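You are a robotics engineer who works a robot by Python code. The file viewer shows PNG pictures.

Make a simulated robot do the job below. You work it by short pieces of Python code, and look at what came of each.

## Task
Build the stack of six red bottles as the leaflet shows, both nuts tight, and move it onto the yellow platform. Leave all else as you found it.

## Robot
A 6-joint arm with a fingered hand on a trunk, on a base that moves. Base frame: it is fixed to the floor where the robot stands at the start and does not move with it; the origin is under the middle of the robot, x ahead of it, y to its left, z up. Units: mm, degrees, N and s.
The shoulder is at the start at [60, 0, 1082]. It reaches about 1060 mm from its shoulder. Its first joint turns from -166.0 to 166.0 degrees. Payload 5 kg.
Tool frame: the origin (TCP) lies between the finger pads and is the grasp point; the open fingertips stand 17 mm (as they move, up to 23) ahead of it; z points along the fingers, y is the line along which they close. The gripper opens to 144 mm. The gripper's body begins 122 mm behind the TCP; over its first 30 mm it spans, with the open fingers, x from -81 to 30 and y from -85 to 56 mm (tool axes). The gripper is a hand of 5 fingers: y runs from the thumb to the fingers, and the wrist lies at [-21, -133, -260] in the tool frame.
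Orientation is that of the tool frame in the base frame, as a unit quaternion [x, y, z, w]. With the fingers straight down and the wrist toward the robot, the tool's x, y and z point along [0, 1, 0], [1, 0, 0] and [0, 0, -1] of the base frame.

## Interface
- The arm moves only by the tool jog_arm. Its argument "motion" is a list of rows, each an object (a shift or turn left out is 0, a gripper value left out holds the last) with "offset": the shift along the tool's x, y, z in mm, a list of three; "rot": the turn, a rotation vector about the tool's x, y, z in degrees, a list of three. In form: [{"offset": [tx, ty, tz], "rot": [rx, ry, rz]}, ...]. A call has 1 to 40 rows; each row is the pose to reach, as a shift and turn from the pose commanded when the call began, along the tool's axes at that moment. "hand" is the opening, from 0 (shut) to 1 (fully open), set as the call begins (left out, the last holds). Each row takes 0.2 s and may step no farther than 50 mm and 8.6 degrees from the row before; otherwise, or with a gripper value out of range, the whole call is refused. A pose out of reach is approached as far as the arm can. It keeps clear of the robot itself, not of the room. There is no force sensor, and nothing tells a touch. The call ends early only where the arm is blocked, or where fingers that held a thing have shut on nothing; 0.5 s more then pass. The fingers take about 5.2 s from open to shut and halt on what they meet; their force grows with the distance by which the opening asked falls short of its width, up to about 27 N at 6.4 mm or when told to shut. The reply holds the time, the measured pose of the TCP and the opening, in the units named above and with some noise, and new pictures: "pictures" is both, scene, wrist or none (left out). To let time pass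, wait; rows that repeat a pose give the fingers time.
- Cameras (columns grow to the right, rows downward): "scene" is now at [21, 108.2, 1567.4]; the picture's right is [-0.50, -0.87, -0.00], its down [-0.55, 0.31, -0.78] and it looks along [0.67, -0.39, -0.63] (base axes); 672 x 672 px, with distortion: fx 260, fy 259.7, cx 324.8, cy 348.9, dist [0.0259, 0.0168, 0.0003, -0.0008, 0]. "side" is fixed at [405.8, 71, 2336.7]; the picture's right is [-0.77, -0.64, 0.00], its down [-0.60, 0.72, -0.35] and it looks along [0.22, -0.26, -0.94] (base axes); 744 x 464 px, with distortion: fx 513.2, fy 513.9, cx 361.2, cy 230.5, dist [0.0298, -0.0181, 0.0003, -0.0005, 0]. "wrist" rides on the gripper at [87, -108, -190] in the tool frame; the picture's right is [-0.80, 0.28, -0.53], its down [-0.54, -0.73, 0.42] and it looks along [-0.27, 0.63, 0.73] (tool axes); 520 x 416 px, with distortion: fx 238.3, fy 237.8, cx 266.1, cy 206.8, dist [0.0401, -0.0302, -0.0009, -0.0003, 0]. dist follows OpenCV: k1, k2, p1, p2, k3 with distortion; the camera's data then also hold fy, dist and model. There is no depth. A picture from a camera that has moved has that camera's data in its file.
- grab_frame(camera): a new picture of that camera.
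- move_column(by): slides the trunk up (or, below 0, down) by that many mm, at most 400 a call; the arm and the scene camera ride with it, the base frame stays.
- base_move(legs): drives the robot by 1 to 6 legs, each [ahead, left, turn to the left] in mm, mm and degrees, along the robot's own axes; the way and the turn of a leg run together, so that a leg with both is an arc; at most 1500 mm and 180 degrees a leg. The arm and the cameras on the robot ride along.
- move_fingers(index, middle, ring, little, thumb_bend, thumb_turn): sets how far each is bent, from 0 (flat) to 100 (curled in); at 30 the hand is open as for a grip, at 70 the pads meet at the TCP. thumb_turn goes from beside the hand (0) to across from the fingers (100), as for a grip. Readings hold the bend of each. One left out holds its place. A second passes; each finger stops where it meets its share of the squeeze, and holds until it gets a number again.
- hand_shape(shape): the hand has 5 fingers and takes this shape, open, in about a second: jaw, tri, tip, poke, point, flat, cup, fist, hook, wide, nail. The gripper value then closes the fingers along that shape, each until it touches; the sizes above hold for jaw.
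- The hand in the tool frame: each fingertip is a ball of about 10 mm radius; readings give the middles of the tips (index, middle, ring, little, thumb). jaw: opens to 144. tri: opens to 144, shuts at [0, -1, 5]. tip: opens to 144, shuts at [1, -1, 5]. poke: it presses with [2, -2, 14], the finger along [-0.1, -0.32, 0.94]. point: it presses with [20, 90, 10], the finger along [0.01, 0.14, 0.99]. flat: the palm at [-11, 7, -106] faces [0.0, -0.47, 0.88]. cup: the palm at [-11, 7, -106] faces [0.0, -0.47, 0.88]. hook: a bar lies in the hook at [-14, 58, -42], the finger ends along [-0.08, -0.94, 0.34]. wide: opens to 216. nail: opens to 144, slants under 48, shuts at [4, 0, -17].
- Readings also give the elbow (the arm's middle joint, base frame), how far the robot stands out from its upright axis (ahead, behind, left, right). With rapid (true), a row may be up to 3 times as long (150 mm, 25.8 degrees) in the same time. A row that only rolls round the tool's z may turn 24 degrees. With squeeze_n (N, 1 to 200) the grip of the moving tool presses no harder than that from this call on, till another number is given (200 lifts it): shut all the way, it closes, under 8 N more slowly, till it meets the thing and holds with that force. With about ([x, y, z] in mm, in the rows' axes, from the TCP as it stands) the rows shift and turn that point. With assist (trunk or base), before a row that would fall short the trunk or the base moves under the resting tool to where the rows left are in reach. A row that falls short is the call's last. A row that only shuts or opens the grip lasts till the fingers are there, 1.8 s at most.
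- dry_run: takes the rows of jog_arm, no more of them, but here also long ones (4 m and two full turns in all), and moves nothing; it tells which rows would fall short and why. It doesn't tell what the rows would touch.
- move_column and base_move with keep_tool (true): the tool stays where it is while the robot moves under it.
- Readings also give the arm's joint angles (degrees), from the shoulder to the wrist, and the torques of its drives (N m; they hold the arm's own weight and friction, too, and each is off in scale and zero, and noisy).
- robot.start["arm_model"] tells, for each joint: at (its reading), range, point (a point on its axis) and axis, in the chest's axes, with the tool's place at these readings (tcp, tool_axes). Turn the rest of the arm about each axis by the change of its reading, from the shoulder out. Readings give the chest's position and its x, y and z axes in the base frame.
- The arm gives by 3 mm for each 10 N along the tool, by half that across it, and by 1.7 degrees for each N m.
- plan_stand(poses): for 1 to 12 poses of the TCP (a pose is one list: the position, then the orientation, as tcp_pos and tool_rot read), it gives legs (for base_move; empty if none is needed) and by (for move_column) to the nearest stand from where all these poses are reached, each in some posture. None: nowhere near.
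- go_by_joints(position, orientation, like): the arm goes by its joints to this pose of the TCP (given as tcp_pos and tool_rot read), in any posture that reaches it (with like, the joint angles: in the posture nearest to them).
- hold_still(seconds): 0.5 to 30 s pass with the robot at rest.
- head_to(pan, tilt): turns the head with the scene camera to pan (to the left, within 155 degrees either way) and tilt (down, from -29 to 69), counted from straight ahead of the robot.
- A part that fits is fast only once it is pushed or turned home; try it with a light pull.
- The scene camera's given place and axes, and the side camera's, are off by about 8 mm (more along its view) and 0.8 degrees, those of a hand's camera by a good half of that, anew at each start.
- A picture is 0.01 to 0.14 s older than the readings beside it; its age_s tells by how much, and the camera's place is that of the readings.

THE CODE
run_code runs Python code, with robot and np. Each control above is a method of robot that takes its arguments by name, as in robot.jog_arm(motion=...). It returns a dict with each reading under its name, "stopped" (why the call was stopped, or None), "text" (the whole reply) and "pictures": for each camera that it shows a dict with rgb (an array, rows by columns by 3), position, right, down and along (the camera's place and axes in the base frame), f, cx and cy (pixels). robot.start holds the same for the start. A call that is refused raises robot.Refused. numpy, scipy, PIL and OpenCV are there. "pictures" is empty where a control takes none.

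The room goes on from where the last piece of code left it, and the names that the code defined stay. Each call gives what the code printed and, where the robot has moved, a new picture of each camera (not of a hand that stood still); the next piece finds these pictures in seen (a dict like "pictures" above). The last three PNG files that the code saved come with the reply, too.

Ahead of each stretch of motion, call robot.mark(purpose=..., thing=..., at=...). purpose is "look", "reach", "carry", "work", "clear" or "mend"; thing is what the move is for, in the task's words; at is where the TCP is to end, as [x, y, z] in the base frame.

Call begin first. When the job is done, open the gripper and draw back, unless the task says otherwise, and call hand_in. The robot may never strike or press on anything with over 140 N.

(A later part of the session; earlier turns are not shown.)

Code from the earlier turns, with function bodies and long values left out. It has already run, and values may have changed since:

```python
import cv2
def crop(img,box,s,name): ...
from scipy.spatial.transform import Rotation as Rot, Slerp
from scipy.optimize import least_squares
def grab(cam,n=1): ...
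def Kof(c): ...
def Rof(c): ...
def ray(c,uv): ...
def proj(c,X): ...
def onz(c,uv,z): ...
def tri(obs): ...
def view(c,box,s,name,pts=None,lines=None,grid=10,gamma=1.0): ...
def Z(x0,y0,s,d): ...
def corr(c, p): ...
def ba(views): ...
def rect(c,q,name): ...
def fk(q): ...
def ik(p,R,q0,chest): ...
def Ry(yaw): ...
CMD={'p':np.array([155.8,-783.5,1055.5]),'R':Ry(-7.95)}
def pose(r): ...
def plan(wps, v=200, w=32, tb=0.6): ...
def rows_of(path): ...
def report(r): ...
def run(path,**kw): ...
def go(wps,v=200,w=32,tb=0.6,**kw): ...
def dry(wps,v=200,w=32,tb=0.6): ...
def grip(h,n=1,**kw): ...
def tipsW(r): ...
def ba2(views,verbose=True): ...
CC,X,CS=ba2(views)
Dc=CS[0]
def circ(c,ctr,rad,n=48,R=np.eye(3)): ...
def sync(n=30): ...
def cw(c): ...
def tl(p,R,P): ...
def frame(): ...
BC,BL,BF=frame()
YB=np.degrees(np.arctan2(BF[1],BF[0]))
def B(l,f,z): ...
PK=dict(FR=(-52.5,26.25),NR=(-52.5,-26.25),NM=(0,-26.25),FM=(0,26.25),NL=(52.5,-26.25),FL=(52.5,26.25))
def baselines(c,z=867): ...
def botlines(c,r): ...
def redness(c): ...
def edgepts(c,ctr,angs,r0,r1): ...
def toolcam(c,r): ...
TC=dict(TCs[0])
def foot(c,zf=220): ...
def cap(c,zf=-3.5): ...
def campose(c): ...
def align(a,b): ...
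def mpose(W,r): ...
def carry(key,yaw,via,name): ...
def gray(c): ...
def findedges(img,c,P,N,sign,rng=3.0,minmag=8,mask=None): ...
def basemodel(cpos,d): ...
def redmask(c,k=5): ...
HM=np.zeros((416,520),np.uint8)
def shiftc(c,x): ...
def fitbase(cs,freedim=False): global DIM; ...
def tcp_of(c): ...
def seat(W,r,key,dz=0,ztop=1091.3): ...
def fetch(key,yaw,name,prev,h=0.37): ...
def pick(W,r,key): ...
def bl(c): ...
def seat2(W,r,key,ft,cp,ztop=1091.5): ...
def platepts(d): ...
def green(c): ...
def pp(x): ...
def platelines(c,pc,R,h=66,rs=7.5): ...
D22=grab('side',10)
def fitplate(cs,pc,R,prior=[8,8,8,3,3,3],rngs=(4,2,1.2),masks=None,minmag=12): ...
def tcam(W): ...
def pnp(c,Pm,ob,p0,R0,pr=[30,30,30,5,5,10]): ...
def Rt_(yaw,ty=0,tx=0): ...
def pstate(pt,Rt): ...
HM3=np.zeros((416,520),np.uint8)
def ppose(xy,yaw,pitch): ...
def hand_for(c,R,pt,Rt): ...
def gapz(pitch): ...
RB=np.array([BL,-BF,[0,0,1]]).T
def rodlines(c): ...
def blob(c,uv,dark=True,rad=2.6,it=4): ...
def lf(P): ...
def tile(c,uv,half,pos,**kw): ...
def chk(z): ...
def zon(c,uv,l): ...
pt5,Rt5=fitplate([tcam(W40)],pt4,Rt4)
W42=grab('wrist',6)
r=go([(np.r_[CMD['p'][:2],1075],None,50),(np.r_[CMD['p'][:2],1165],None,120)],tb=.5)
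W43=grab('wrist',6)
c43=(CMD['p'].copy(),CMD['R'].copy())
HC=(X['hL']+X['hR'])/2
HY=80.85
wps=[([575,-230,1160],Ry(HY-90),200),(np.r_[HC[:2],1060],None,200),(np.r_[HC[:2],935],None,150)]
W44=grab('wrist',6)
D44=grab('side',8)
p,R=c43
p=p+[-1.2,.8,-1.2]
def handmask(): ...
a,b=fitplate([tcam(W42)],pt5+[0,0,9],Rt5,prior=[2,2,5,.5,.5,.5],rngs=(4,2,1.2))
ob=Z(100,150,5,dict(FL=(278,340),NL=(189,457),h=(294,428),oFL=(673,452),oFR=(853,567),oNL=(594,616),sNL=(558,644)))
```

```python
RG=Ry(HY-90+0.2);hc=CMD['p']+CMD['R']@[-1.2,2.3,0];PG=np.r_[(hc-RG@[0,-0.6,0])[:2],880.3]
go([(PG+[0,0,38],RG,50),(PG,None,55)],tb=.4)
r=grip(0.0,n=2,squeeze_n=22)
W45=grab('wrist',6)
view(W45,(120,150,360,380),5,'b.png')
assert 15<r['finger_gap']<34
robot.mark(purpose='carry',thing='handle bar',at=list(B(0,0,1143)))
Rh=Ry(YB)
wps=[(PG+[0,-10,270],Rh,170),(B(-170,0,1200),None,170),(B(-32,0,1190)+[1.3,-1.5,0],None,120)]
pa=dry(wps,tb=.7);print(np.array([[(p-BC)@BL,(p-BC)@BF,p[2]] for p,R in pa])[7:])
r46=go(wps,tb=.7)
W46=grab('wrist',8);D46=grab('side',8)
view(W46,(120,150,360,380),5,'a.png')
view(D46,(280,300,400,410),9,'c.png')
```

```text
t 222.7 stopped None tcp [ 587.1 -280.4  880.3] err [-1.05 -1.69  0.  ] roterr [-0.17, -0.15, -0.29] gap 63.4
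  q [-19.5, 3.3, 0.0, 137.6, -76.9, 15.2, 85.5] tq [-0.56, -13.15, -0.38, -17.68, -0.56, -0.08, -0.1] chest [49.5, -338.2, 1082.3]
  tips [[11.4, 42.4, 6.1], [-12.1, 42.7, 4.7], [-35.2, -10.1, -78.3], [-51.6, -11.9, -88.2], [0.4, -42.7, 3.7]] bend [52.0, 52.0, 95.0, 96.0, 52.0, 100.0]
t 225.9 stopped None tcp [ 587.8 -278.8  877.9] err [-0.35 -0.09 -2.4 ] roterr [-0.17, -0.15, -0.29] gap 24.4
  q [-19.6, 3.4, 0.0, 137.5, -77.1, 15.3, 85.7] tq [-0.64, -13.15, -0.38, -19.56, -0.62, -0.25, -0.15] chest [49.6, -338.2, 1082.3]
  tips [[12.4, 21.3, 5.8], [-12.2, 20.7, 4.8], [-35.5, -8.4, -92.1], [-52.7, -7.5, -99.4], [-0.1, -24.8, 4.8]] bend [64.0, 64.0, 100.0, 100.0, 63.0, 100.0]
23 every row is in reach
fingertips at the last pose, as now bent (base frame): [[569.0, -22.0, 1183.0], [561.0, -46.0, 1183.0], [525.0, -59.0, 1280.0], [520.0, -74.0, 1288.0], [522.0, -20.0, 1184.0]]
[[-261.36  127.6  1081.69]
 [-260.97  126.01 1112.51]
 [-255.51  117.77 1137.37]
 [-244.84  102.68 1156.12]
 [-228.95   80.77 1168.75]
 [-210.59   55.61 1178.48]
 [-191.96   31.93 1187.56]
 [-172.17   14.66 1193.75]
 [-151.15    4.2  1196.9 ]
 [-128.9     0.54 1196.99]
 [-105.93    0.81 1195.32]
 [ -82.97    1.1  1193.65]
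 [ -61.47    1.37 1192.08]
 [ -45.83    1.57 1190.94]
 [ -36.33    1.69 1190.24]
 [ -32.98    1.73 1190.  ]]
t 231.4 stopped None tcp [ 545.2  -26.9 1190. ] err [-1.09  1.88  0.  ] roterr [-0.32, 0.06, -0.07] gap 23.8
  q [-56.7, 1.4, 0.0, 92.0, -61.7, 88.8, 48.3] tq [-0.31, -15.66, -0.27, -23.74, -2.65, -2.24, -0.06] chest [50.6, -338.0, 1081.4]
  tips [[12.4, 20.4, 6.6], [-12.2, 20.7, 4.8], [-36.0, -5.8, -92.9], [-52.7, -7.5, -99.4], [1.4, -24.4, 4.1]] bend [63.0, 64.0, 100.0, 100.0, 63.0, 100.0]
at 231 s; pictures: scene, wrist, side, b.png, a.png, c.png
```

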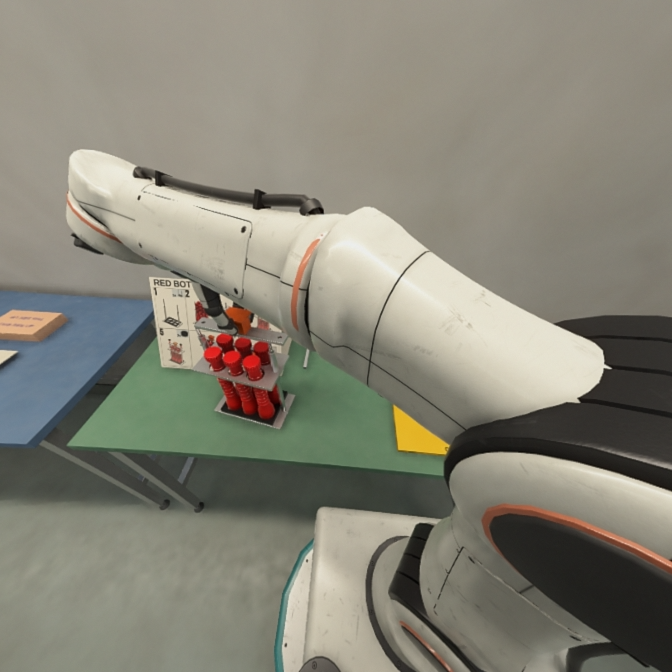

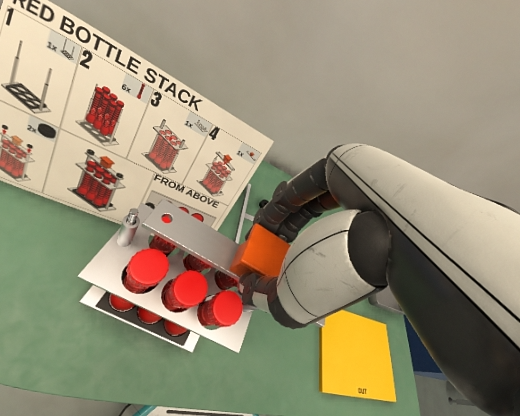

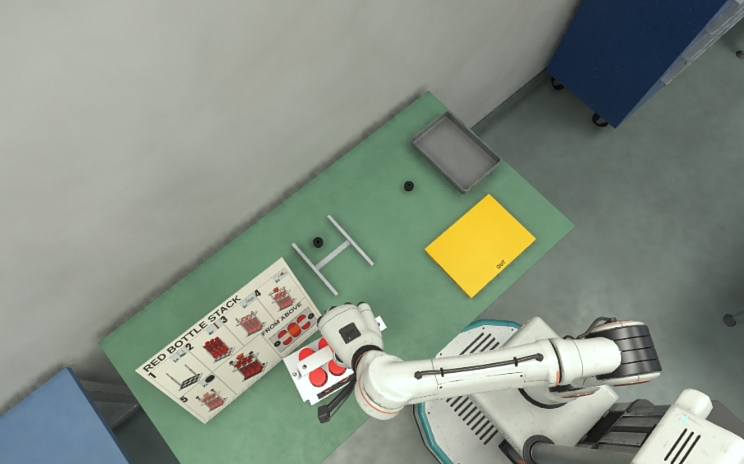

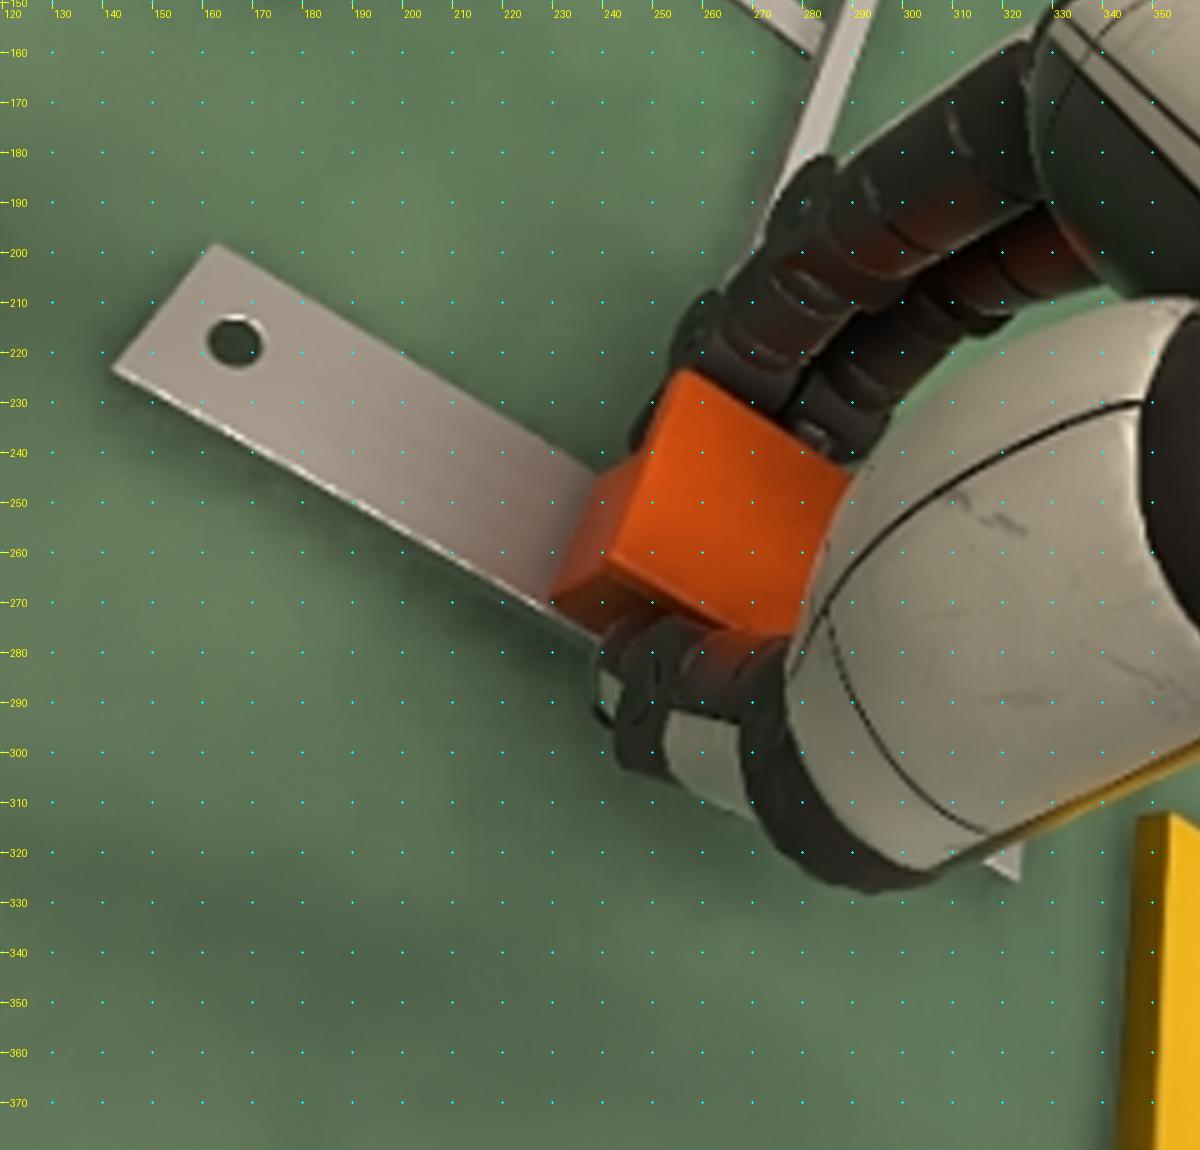

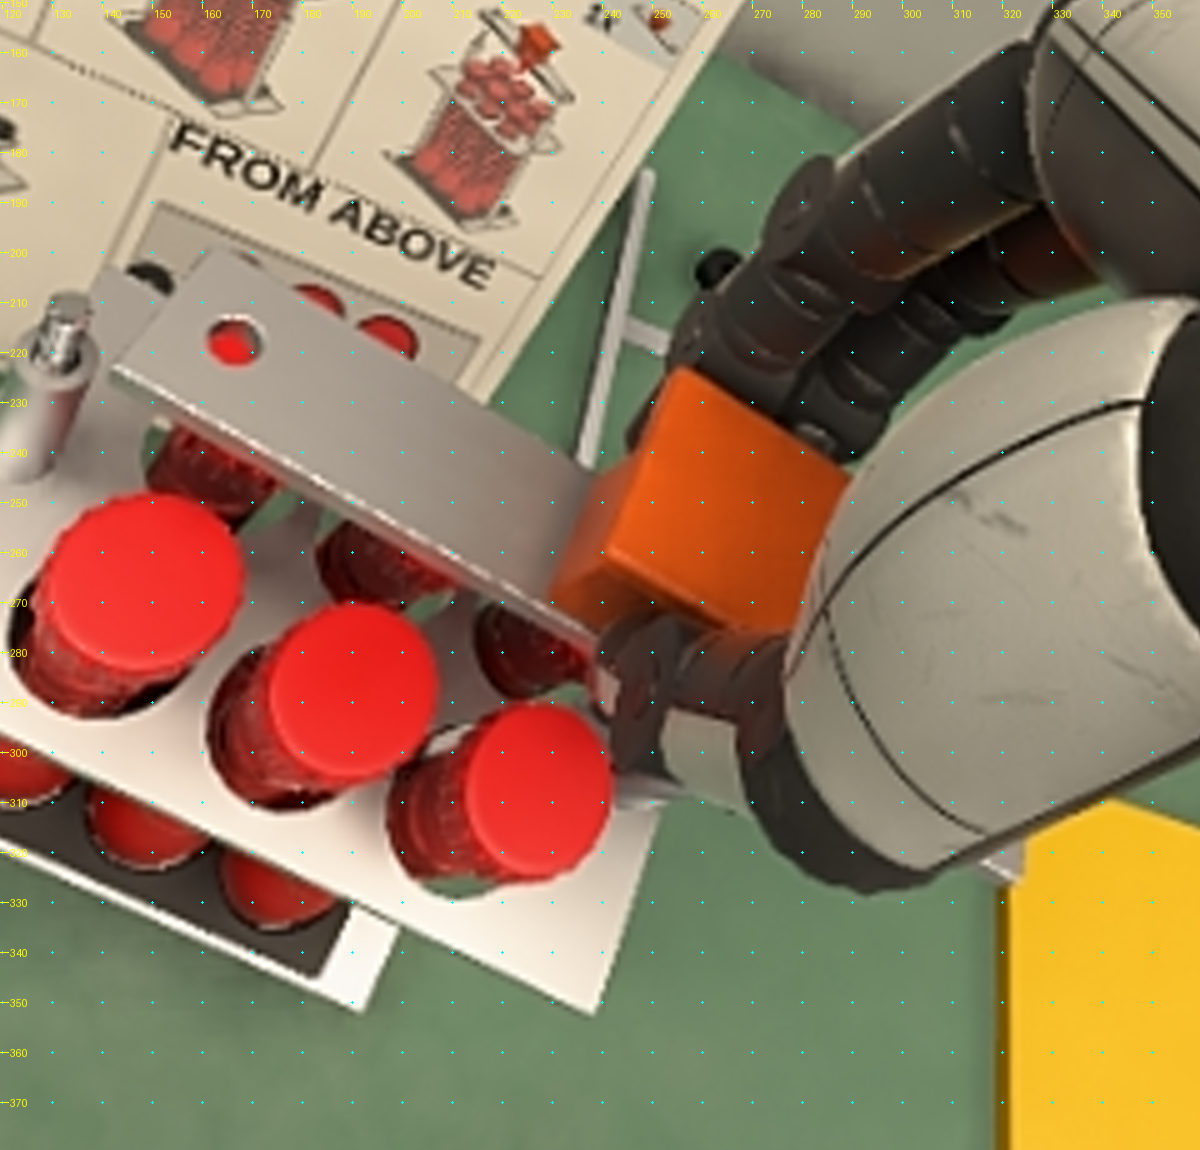

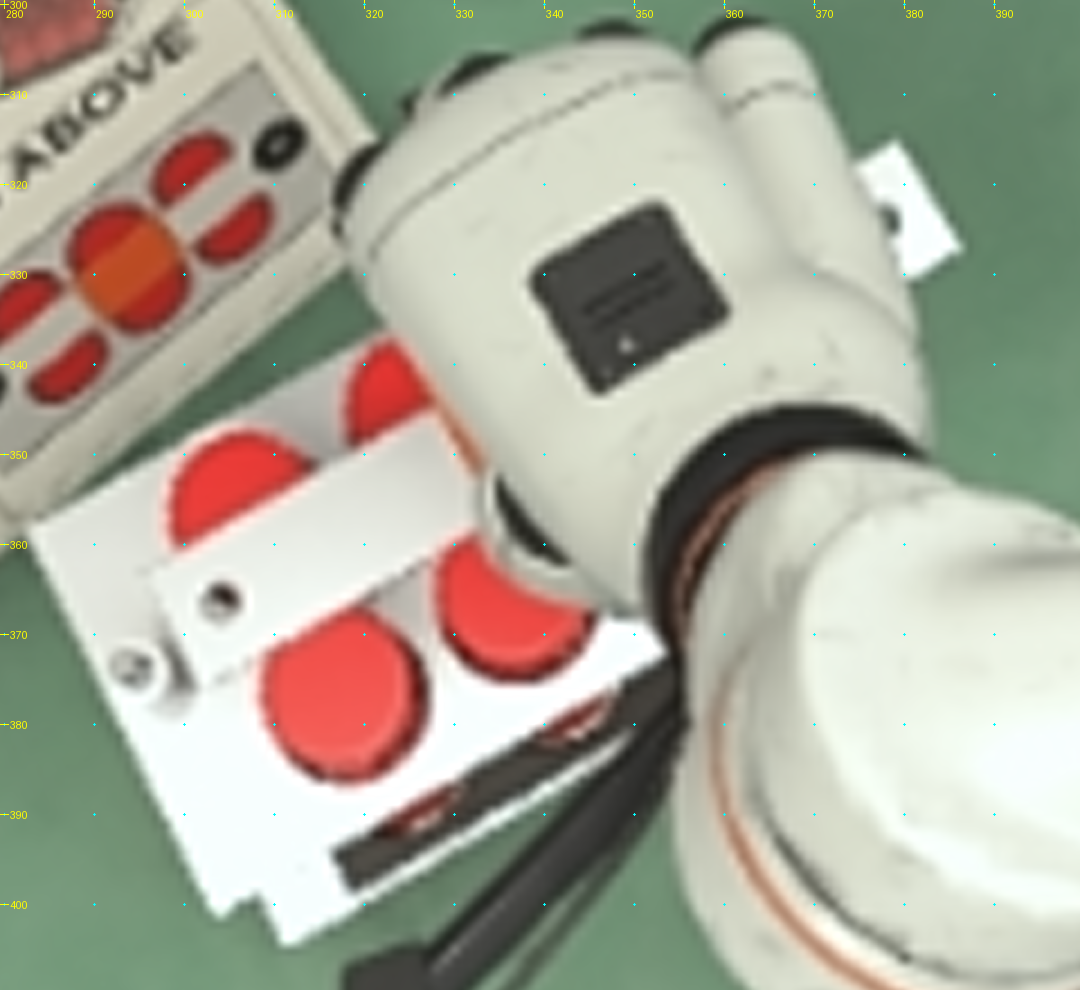

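```python
def barpts(hl,hw,hr=5.2):
    P=[];N=[]
    for s in (-1,1):
        for t in np.linspace(-.75,.75,9): P.append([s*hl,t*hw,0]);N.append([s,0,0])
        for t in np.r_[np.arange(-104,-30,3.),np.arange(32,105,3.)]: P.append([t,s*hw,0]);N.append([0,s,0])
    return np.array(P,float),np.array(N,float)
def fitbar(c,pc,R,prior,mask=None,rngs=(2.5,1.2),dims=(108,16),sd=(.5,.5),minmag=30):
    x=np.zeros(8)
    def pp(x):
        P0,N0=barpts(dims[0]+x[6],dims[1]+x[7]);RR=Rot.from_rotvec(np.radians(x[3:6])).as_matrix()@R;return pc+x[:3]+P0@RR.T,N0@RR.T,RR
    for rng in rngs:
        P,N,_=pp(x);e,n,ok=findedges(gray(c),c,P,N,-np.ones(len(P)),rng,minmag,mask)
        s=least_squares(lambda x:np.r_[x/np.r_[prior,sd],np.sum((proj(c,pp(x)[0])-e)*n,1)[ok]/.3],x,loss='cauchy',x_scale='jac');x=s.x
    print('barfit',ok.sum(),round(.3*np.median(np.abs(s.fun)),2),np.round(x,2).tolist());return pc+x[:3],pp(x)[2]
fitbar(dict(Dc,rgb=D22['rgb']),np.r_[HC[:2],857.5],Rot.from_euler('z',HY,degrees=True).as_matrix(),[3,3,.1,.1,.1,2],sd=(2,2))
bt,bR=fitbar(tcam(W45),np.array([0,-1.5,21]),np.diag([1,-1,-1.]),[3,3,1,.3,.3,2],mask=HM>0,minmag=15)
print(bt,'hole',onz(TC,(166.6,217.7),bt[2]),'NR corner',onz(TC,(323.7,325.9),bt[2]),bt+bR@[-108,16,0])
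m=np.zeros((464,744),np.uint8);cv2.fillPoly(m,[np.array([(310,290),(370,290),(376,317),(382,331),(390,420),(332,365),(326,346)])],1)
zb=1189.4-bt[2]
bS,bRS=fitbar(dict(Dc,rgb=D46['rgb']),B(-31,-2,zb),RB,[4,4,.1,.1,.1,2],mask=m>0)
print([lf(bS+bRS@[s*94,0,0]) for s in (1,-1)],zb)
print('wrist: rod top in tool',onz(TC,(134,210.5),1189.4-1137.5))
view(D46,(280,300,400,410),9,'c.png',lines=[proj(Dc,bS+np.array([[108,16,0],[108,-16,0],[-108,-16,0],[-108,16,0],[108,16,0]])@bRS.T)]+[circ(Dc,bS+bRS@[s*94,0,0],5) for s in (1,-1)])
```

```text
barfit 117 0.01 [0.09, -0.01, 0.0, -0.0, -0.0, 0.09, 0.0, 0.04]
barfit 59 0.01 [0.85, -0.28, 0.02, 0.0, -0.01, -0.27, 0.02, -0.06]
[ 0.85 -1.78 21.02] hole [95.18 -1.84 21.02] NR corner [-106.91  -16.73   21.02] [-107.23  -17.28   21.01]
barfit 64 0.06 [0.31, 1.73, -0.0, 0.0, 0.0, 0.06, -0.19, -0.16]
[array([64.73, -2.39]), array([-123.27,   -2.19])] 1168.3779937054703
wrist: rod top in tool [125.29   2.07  51.9 ]
at 231 s; pictures: c.png
```

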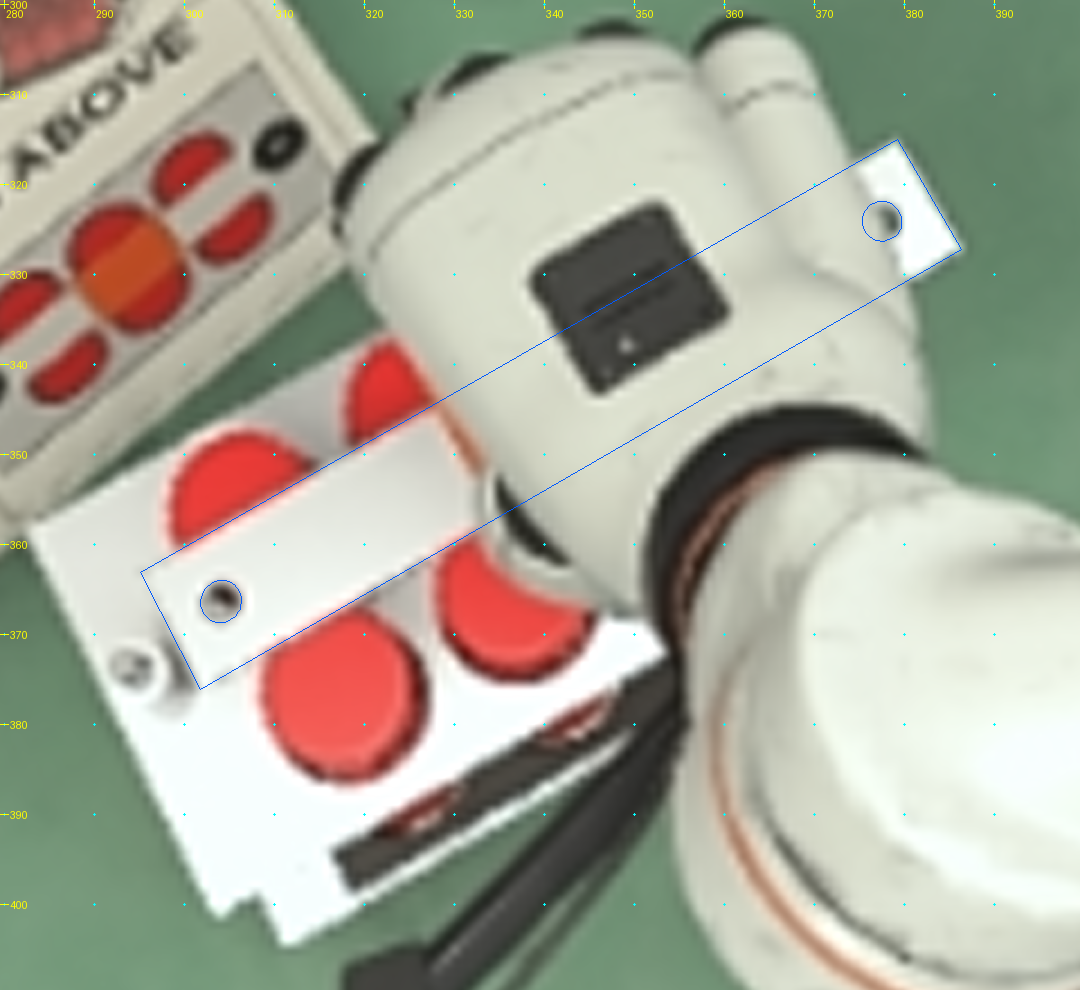

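```python
A=Rot.from_euler('z',-0.23,degrees=True).as_matrix()
r47=go([(CMD['p']+28*BL+2.7*BF+[0,0,-8],A@CMD['R'],45),(CMD['p']+30.1*BL+2.6*BF+[0,0,-20],None,25)],tb=.5)
def chkbar(zb):
    D=grab('side',8);m=np.zeros((464,744),np.uint8);cv2.fillPoly(m,[np.array([(310,290),(370,290),(376,317),(382,331),(390,420),(332,365),(326,346)])+[-11,7]],1)
    bS,bRS=fitbar(dict(Dc,rgb=D['rgb']),B(0,0,zb),RB,[4,4,.1,.1,.1,2],mask=m>0,rngs=(2,1.2));o=np.array([lf(bS+bRS@[s*94,0,0]) for s in (1,-1)]);print(o.tolist())
    view(D,(280,300,400,410),8,'c.png',lines=[circ(Dc,bS+bRS@[s*94,0,0],5) for s in (1,-1)]);return o
o=chkbar(1148.4);W47=grab('wrist',6)
view(W47,(130,185,210,265),10,'a.png',lines=[circ(TC,[95.1,-1.8,21+11],3.3)])
```

```text
t 233.4 stopped None tcp [ 557.7    0.  1169.2] err [-1.15  1.3  -0.8 ] roterr [-0.32, 0.06, 0.16] gap 23.8
  q [-57.7, 5.9, 0.0, 89.5, -61.7, 87.4, 50.9] tq [0.12, -17.27, -0.09, -23.94, -2.66, -2.13, -0.03] chest [50.6, -337.9, 1081.4]
  tips [[12.4, 20.4, 6.6], [-12.2, 20.7, 4.8], [-36.0, -5.8, -92.9], [-52.7, -7.5, -99.4], [1.4, -24.4, 4.1]] bend [63.0, 64.0, 100.0, 100.0, 63.0, 100.0]
barfit 54 0.08 [0.26, 0.06, -0.0, -0.0, 0.0, 0.03, -0.13, -0.15]
[[94.13822807609863, 0.17068713175670494], [-93.86174446080392, 0.2722462949760601]]
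at 233 s; pictures: scene, wrist, side, c.png, a.png
```

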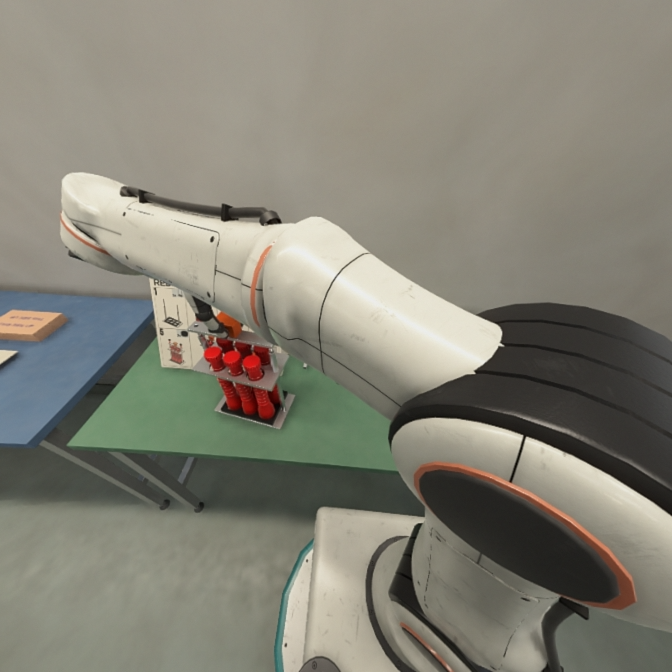

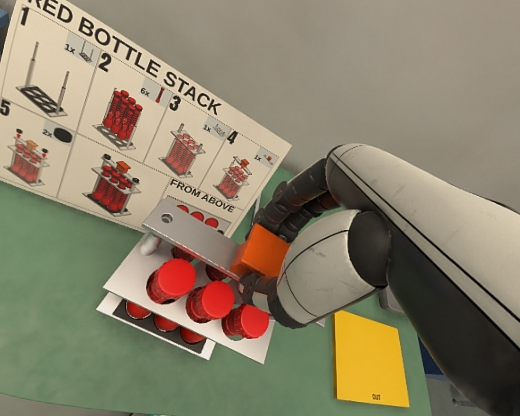

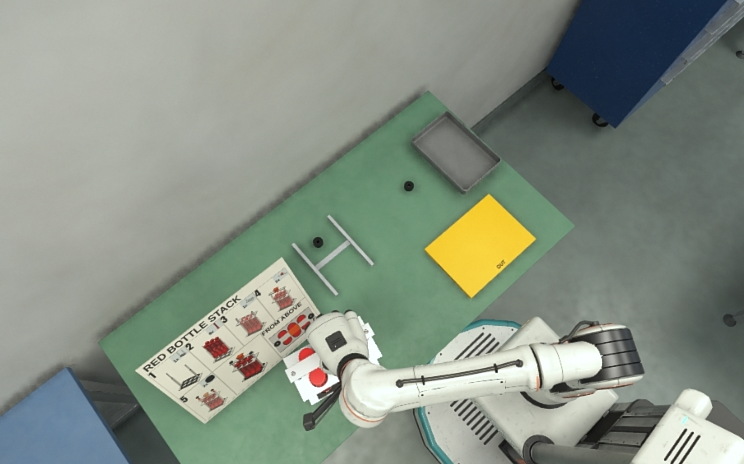

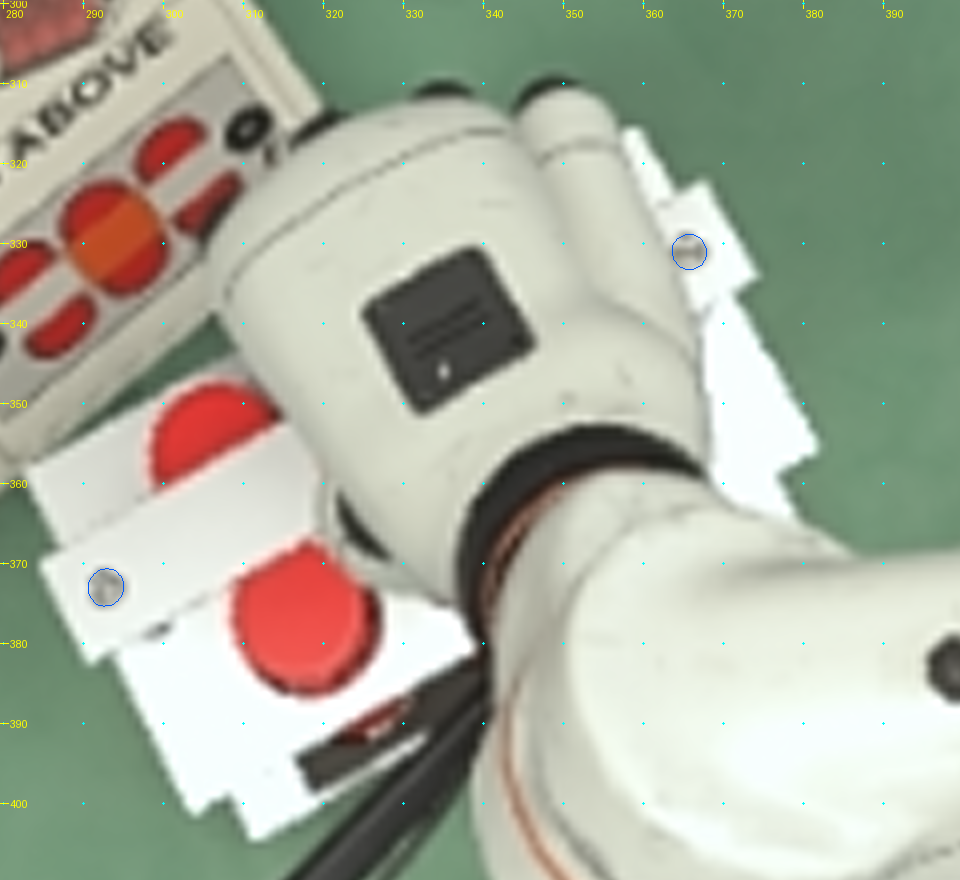

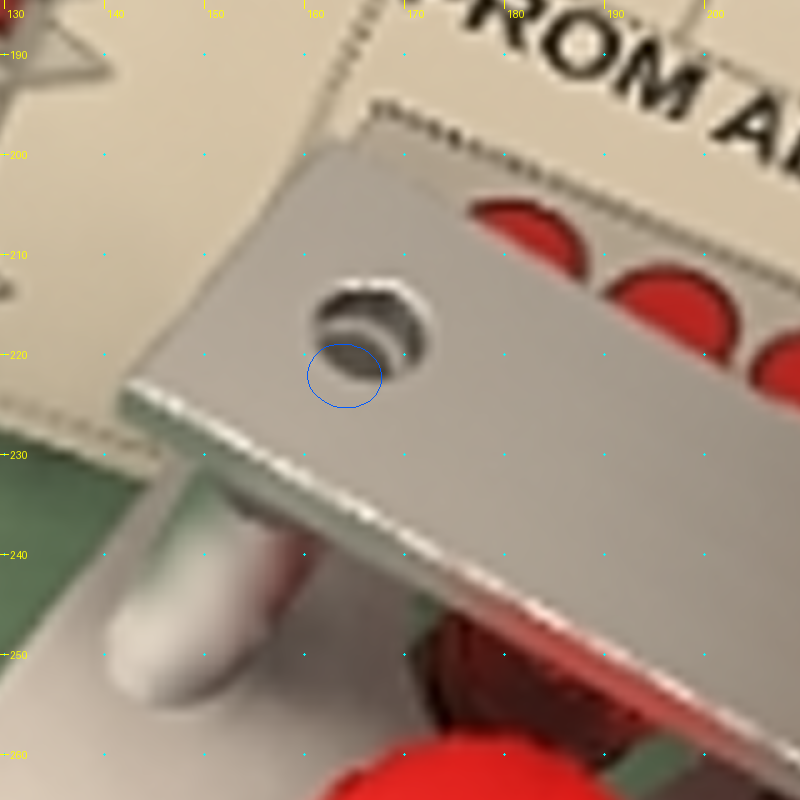

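```python
import inspect
robot.mark(purpose='carry',thing='handle bar',at=[559,-1,1143])
p=CMD['p'].copy()
r=go([(p+[0.05,0.2,-10],None)],v=15,tb=0.3)
o=chkbar(1138.4)
W=grab('wrist',3);view(W,(0,0,520,416),2,'w.png',grid=0)
```

```text
t 234.9 stopped None tcp [ 557.6   -0.1 1158.7] err [-1.3  1.  -1.3] roterr [-0.32, 0.06, 0.16] gap 23.8
  q [-57.6, 6.0, 0.0, 90.9, -61.3, 85.8, 52.4] tq [0.52, -16.39, -0.13, -24.98, -2.85, -2.05, -0.04] chest [50.6, -337.9, 1081.4]
  tips [[12.4, 20.4, 6.6], [-12.2, 20.7, 4.8], [-36.0, -5.8, -92.9], [-52.7, -7.5, -99.4], [1.4, -24.4, 4.1]] bend [63.0, 64.0, 100.0, 100.0, 63.0, 100.0]
barfit 55 0.03 [-0.01, -0.02, -0.0, -0.0, 0.0, 0.03, -0.28, -0.13]
[[93.97930220497699, -0.047821701951682866], [-94.02067222370812, 0.05022902807650908]]
at 235 s; pictures: scene, wrist, side, c.png, w.png
```

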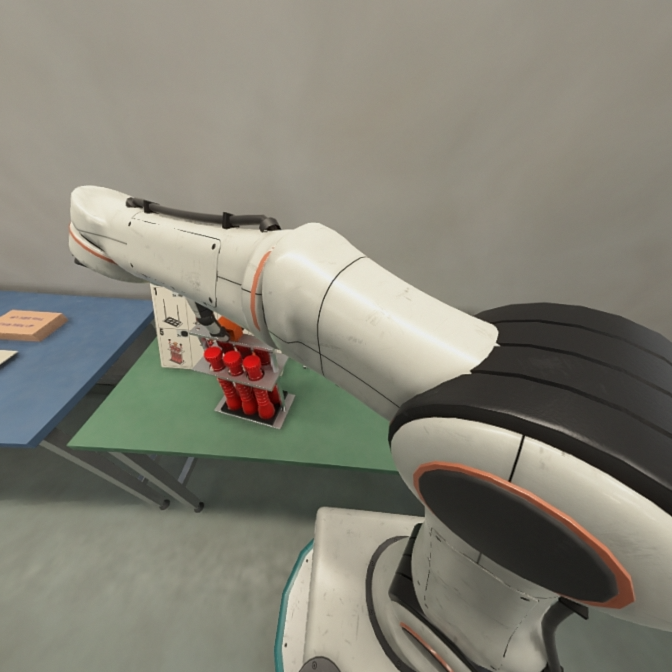

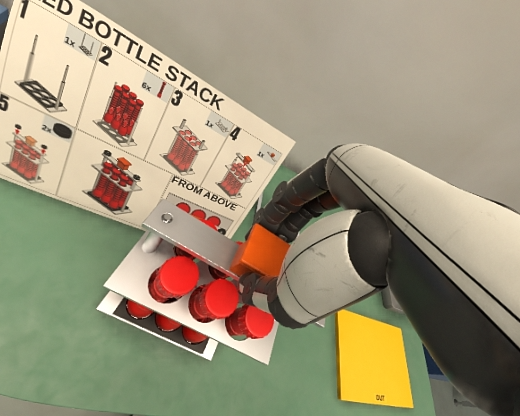

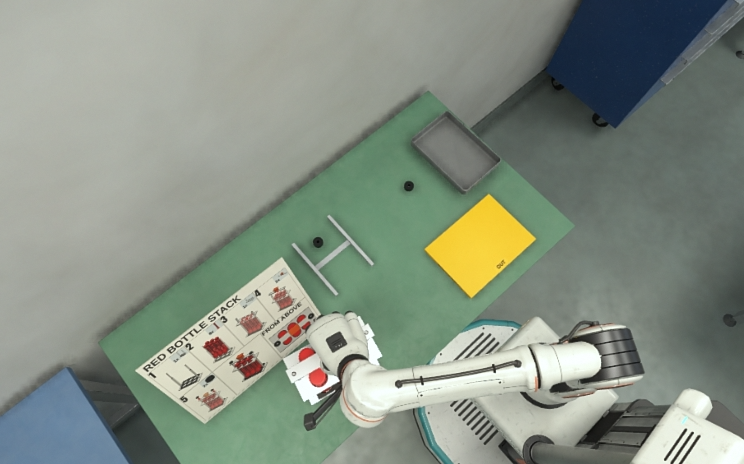

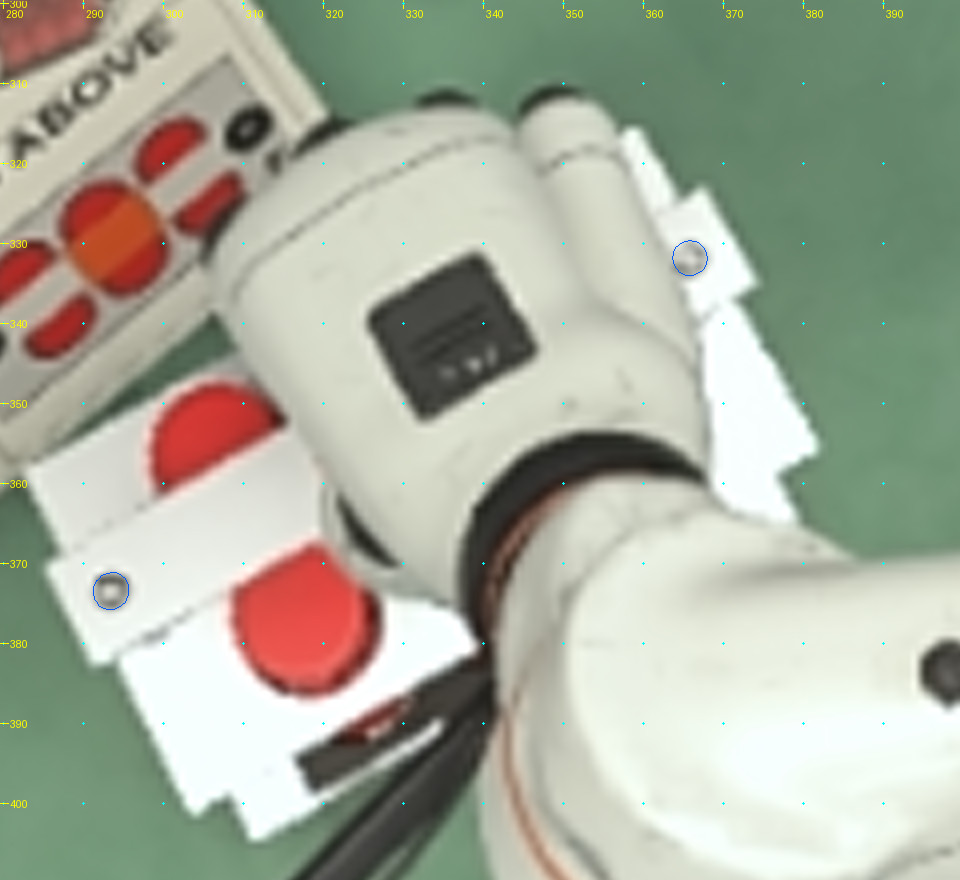

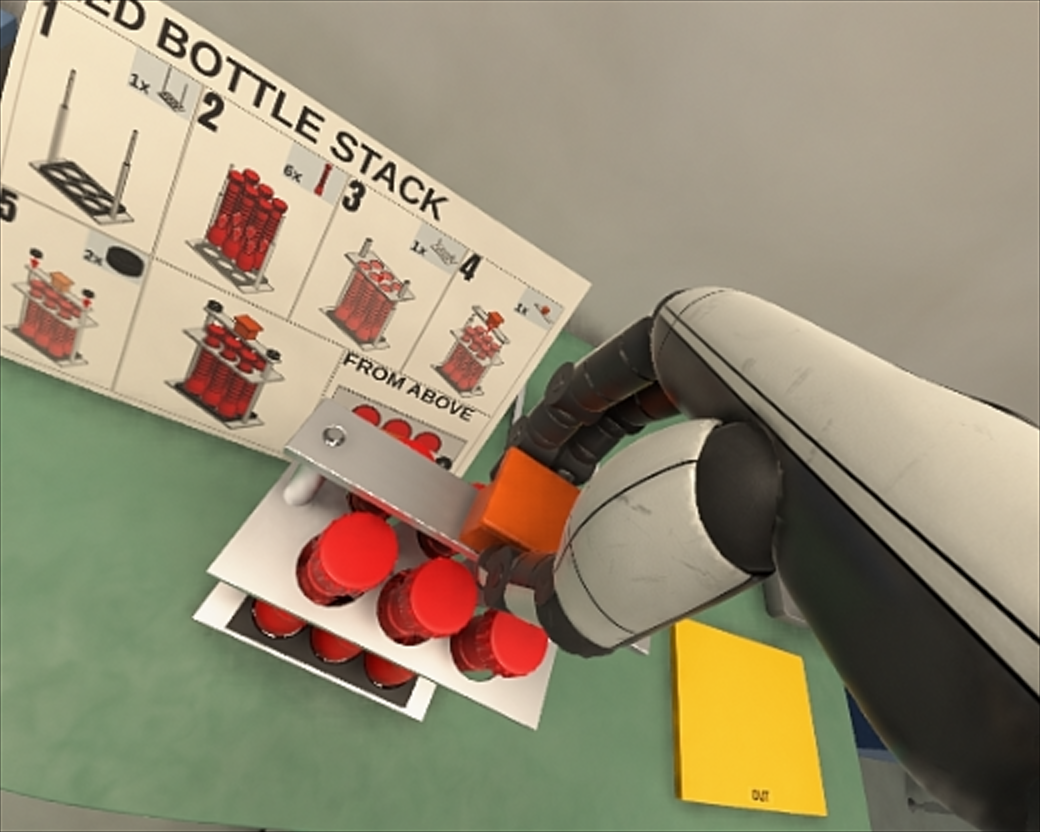

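```python
p=CMD['p'].copy();p[2]=1142.5
r=go([(p,None)],v=25,tb=0.3)
W=grab('wrist',3);view(W,(90,170,300,380),5,'w.png',grid=0)
```

```text
t 236.2 stopped None tcp [ 558.6    1.5 1145. ] err [-0.3  2.6  2.5] roterr [-0.19, -0.13, 0.22] gap 24.3
  q [-57.7, 6.1, 0.0, 92.7, -61.0, 83.7, 54.5] tq [0.51, -13.04, -0.29, -18.21, -1.81, -0.58, -0.19] chest [50.3, -338.0, 1081.5]
  tips [[12.4, 20.4, 6.6], [-12.2, 20.7, 4.8], [-36.0, -5.8, -92.9], [-52.7, -7.5, -99.4], [1.4, -24.4, 4.1]] bend [64.0, 64.0, 100.0, 100.0, 63.0, 100.0]
at 236 s; pictures: scene, wrist, side, w.png
```

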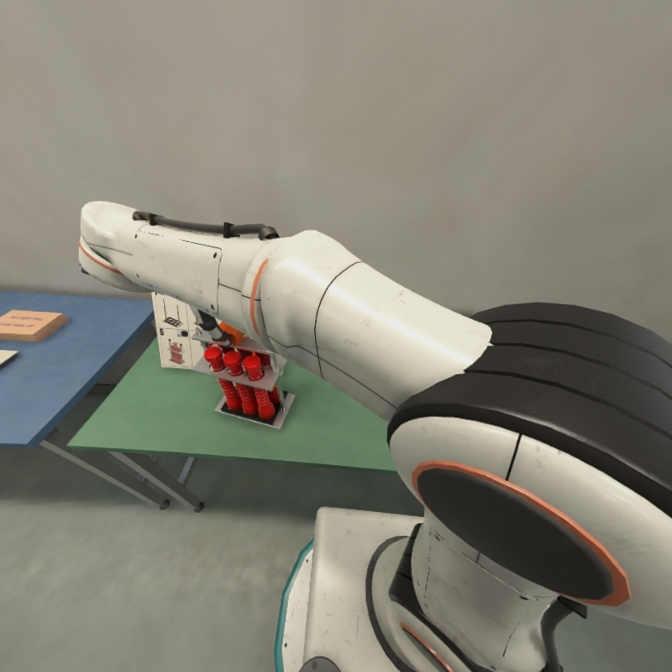

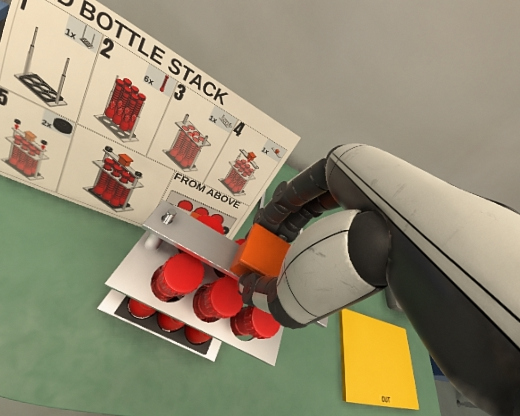

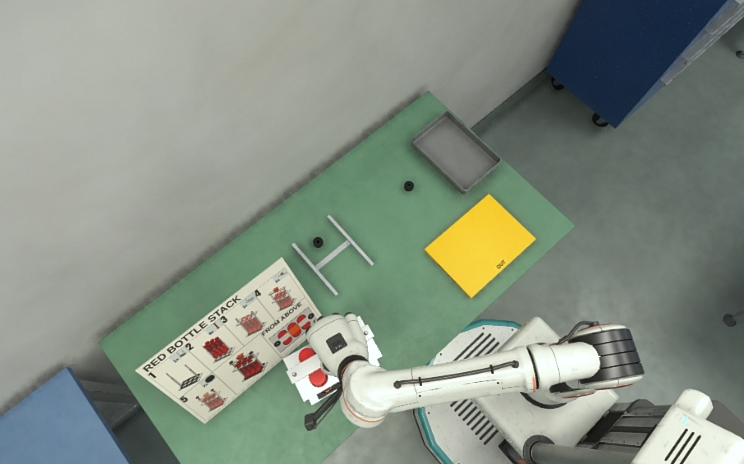

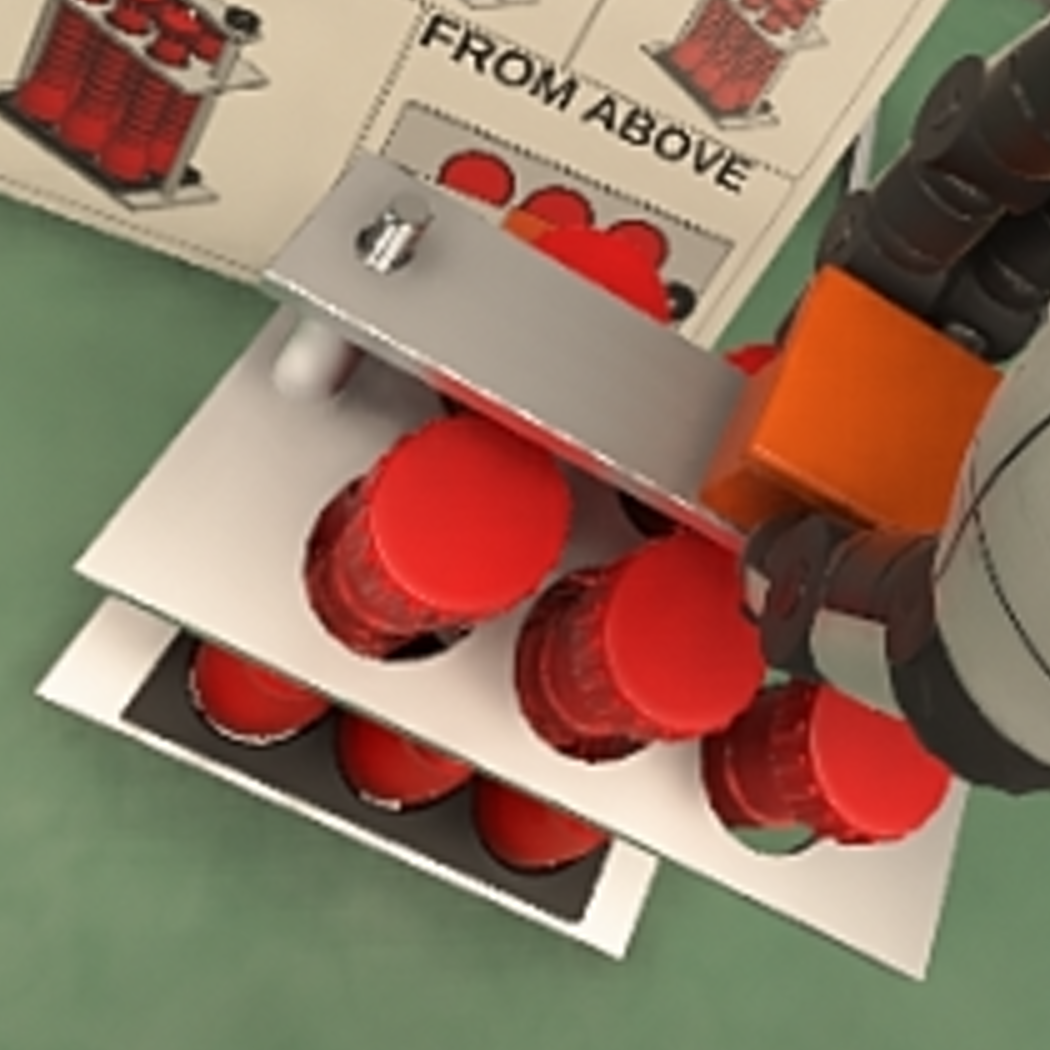

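```python
W=grab('wrist',10);view(W,(135,190,200,255),15,'w.png',grid=5)
S=grab('scene',8);view(S,(170,300,300,440),7,'s.png',grid=10)
D=grab('side',8);view(D,(275,300,395,410),8,'d.png',grid=10)
for k in range(3):
    r=robot.grab_frame(camera='side');print({k:v for k,v in r.items() if k in('tcp_pos','joint torques')})
```

```text
{}
{}
{}
at 236 s; pictures: w.png, s.png, d.png
```

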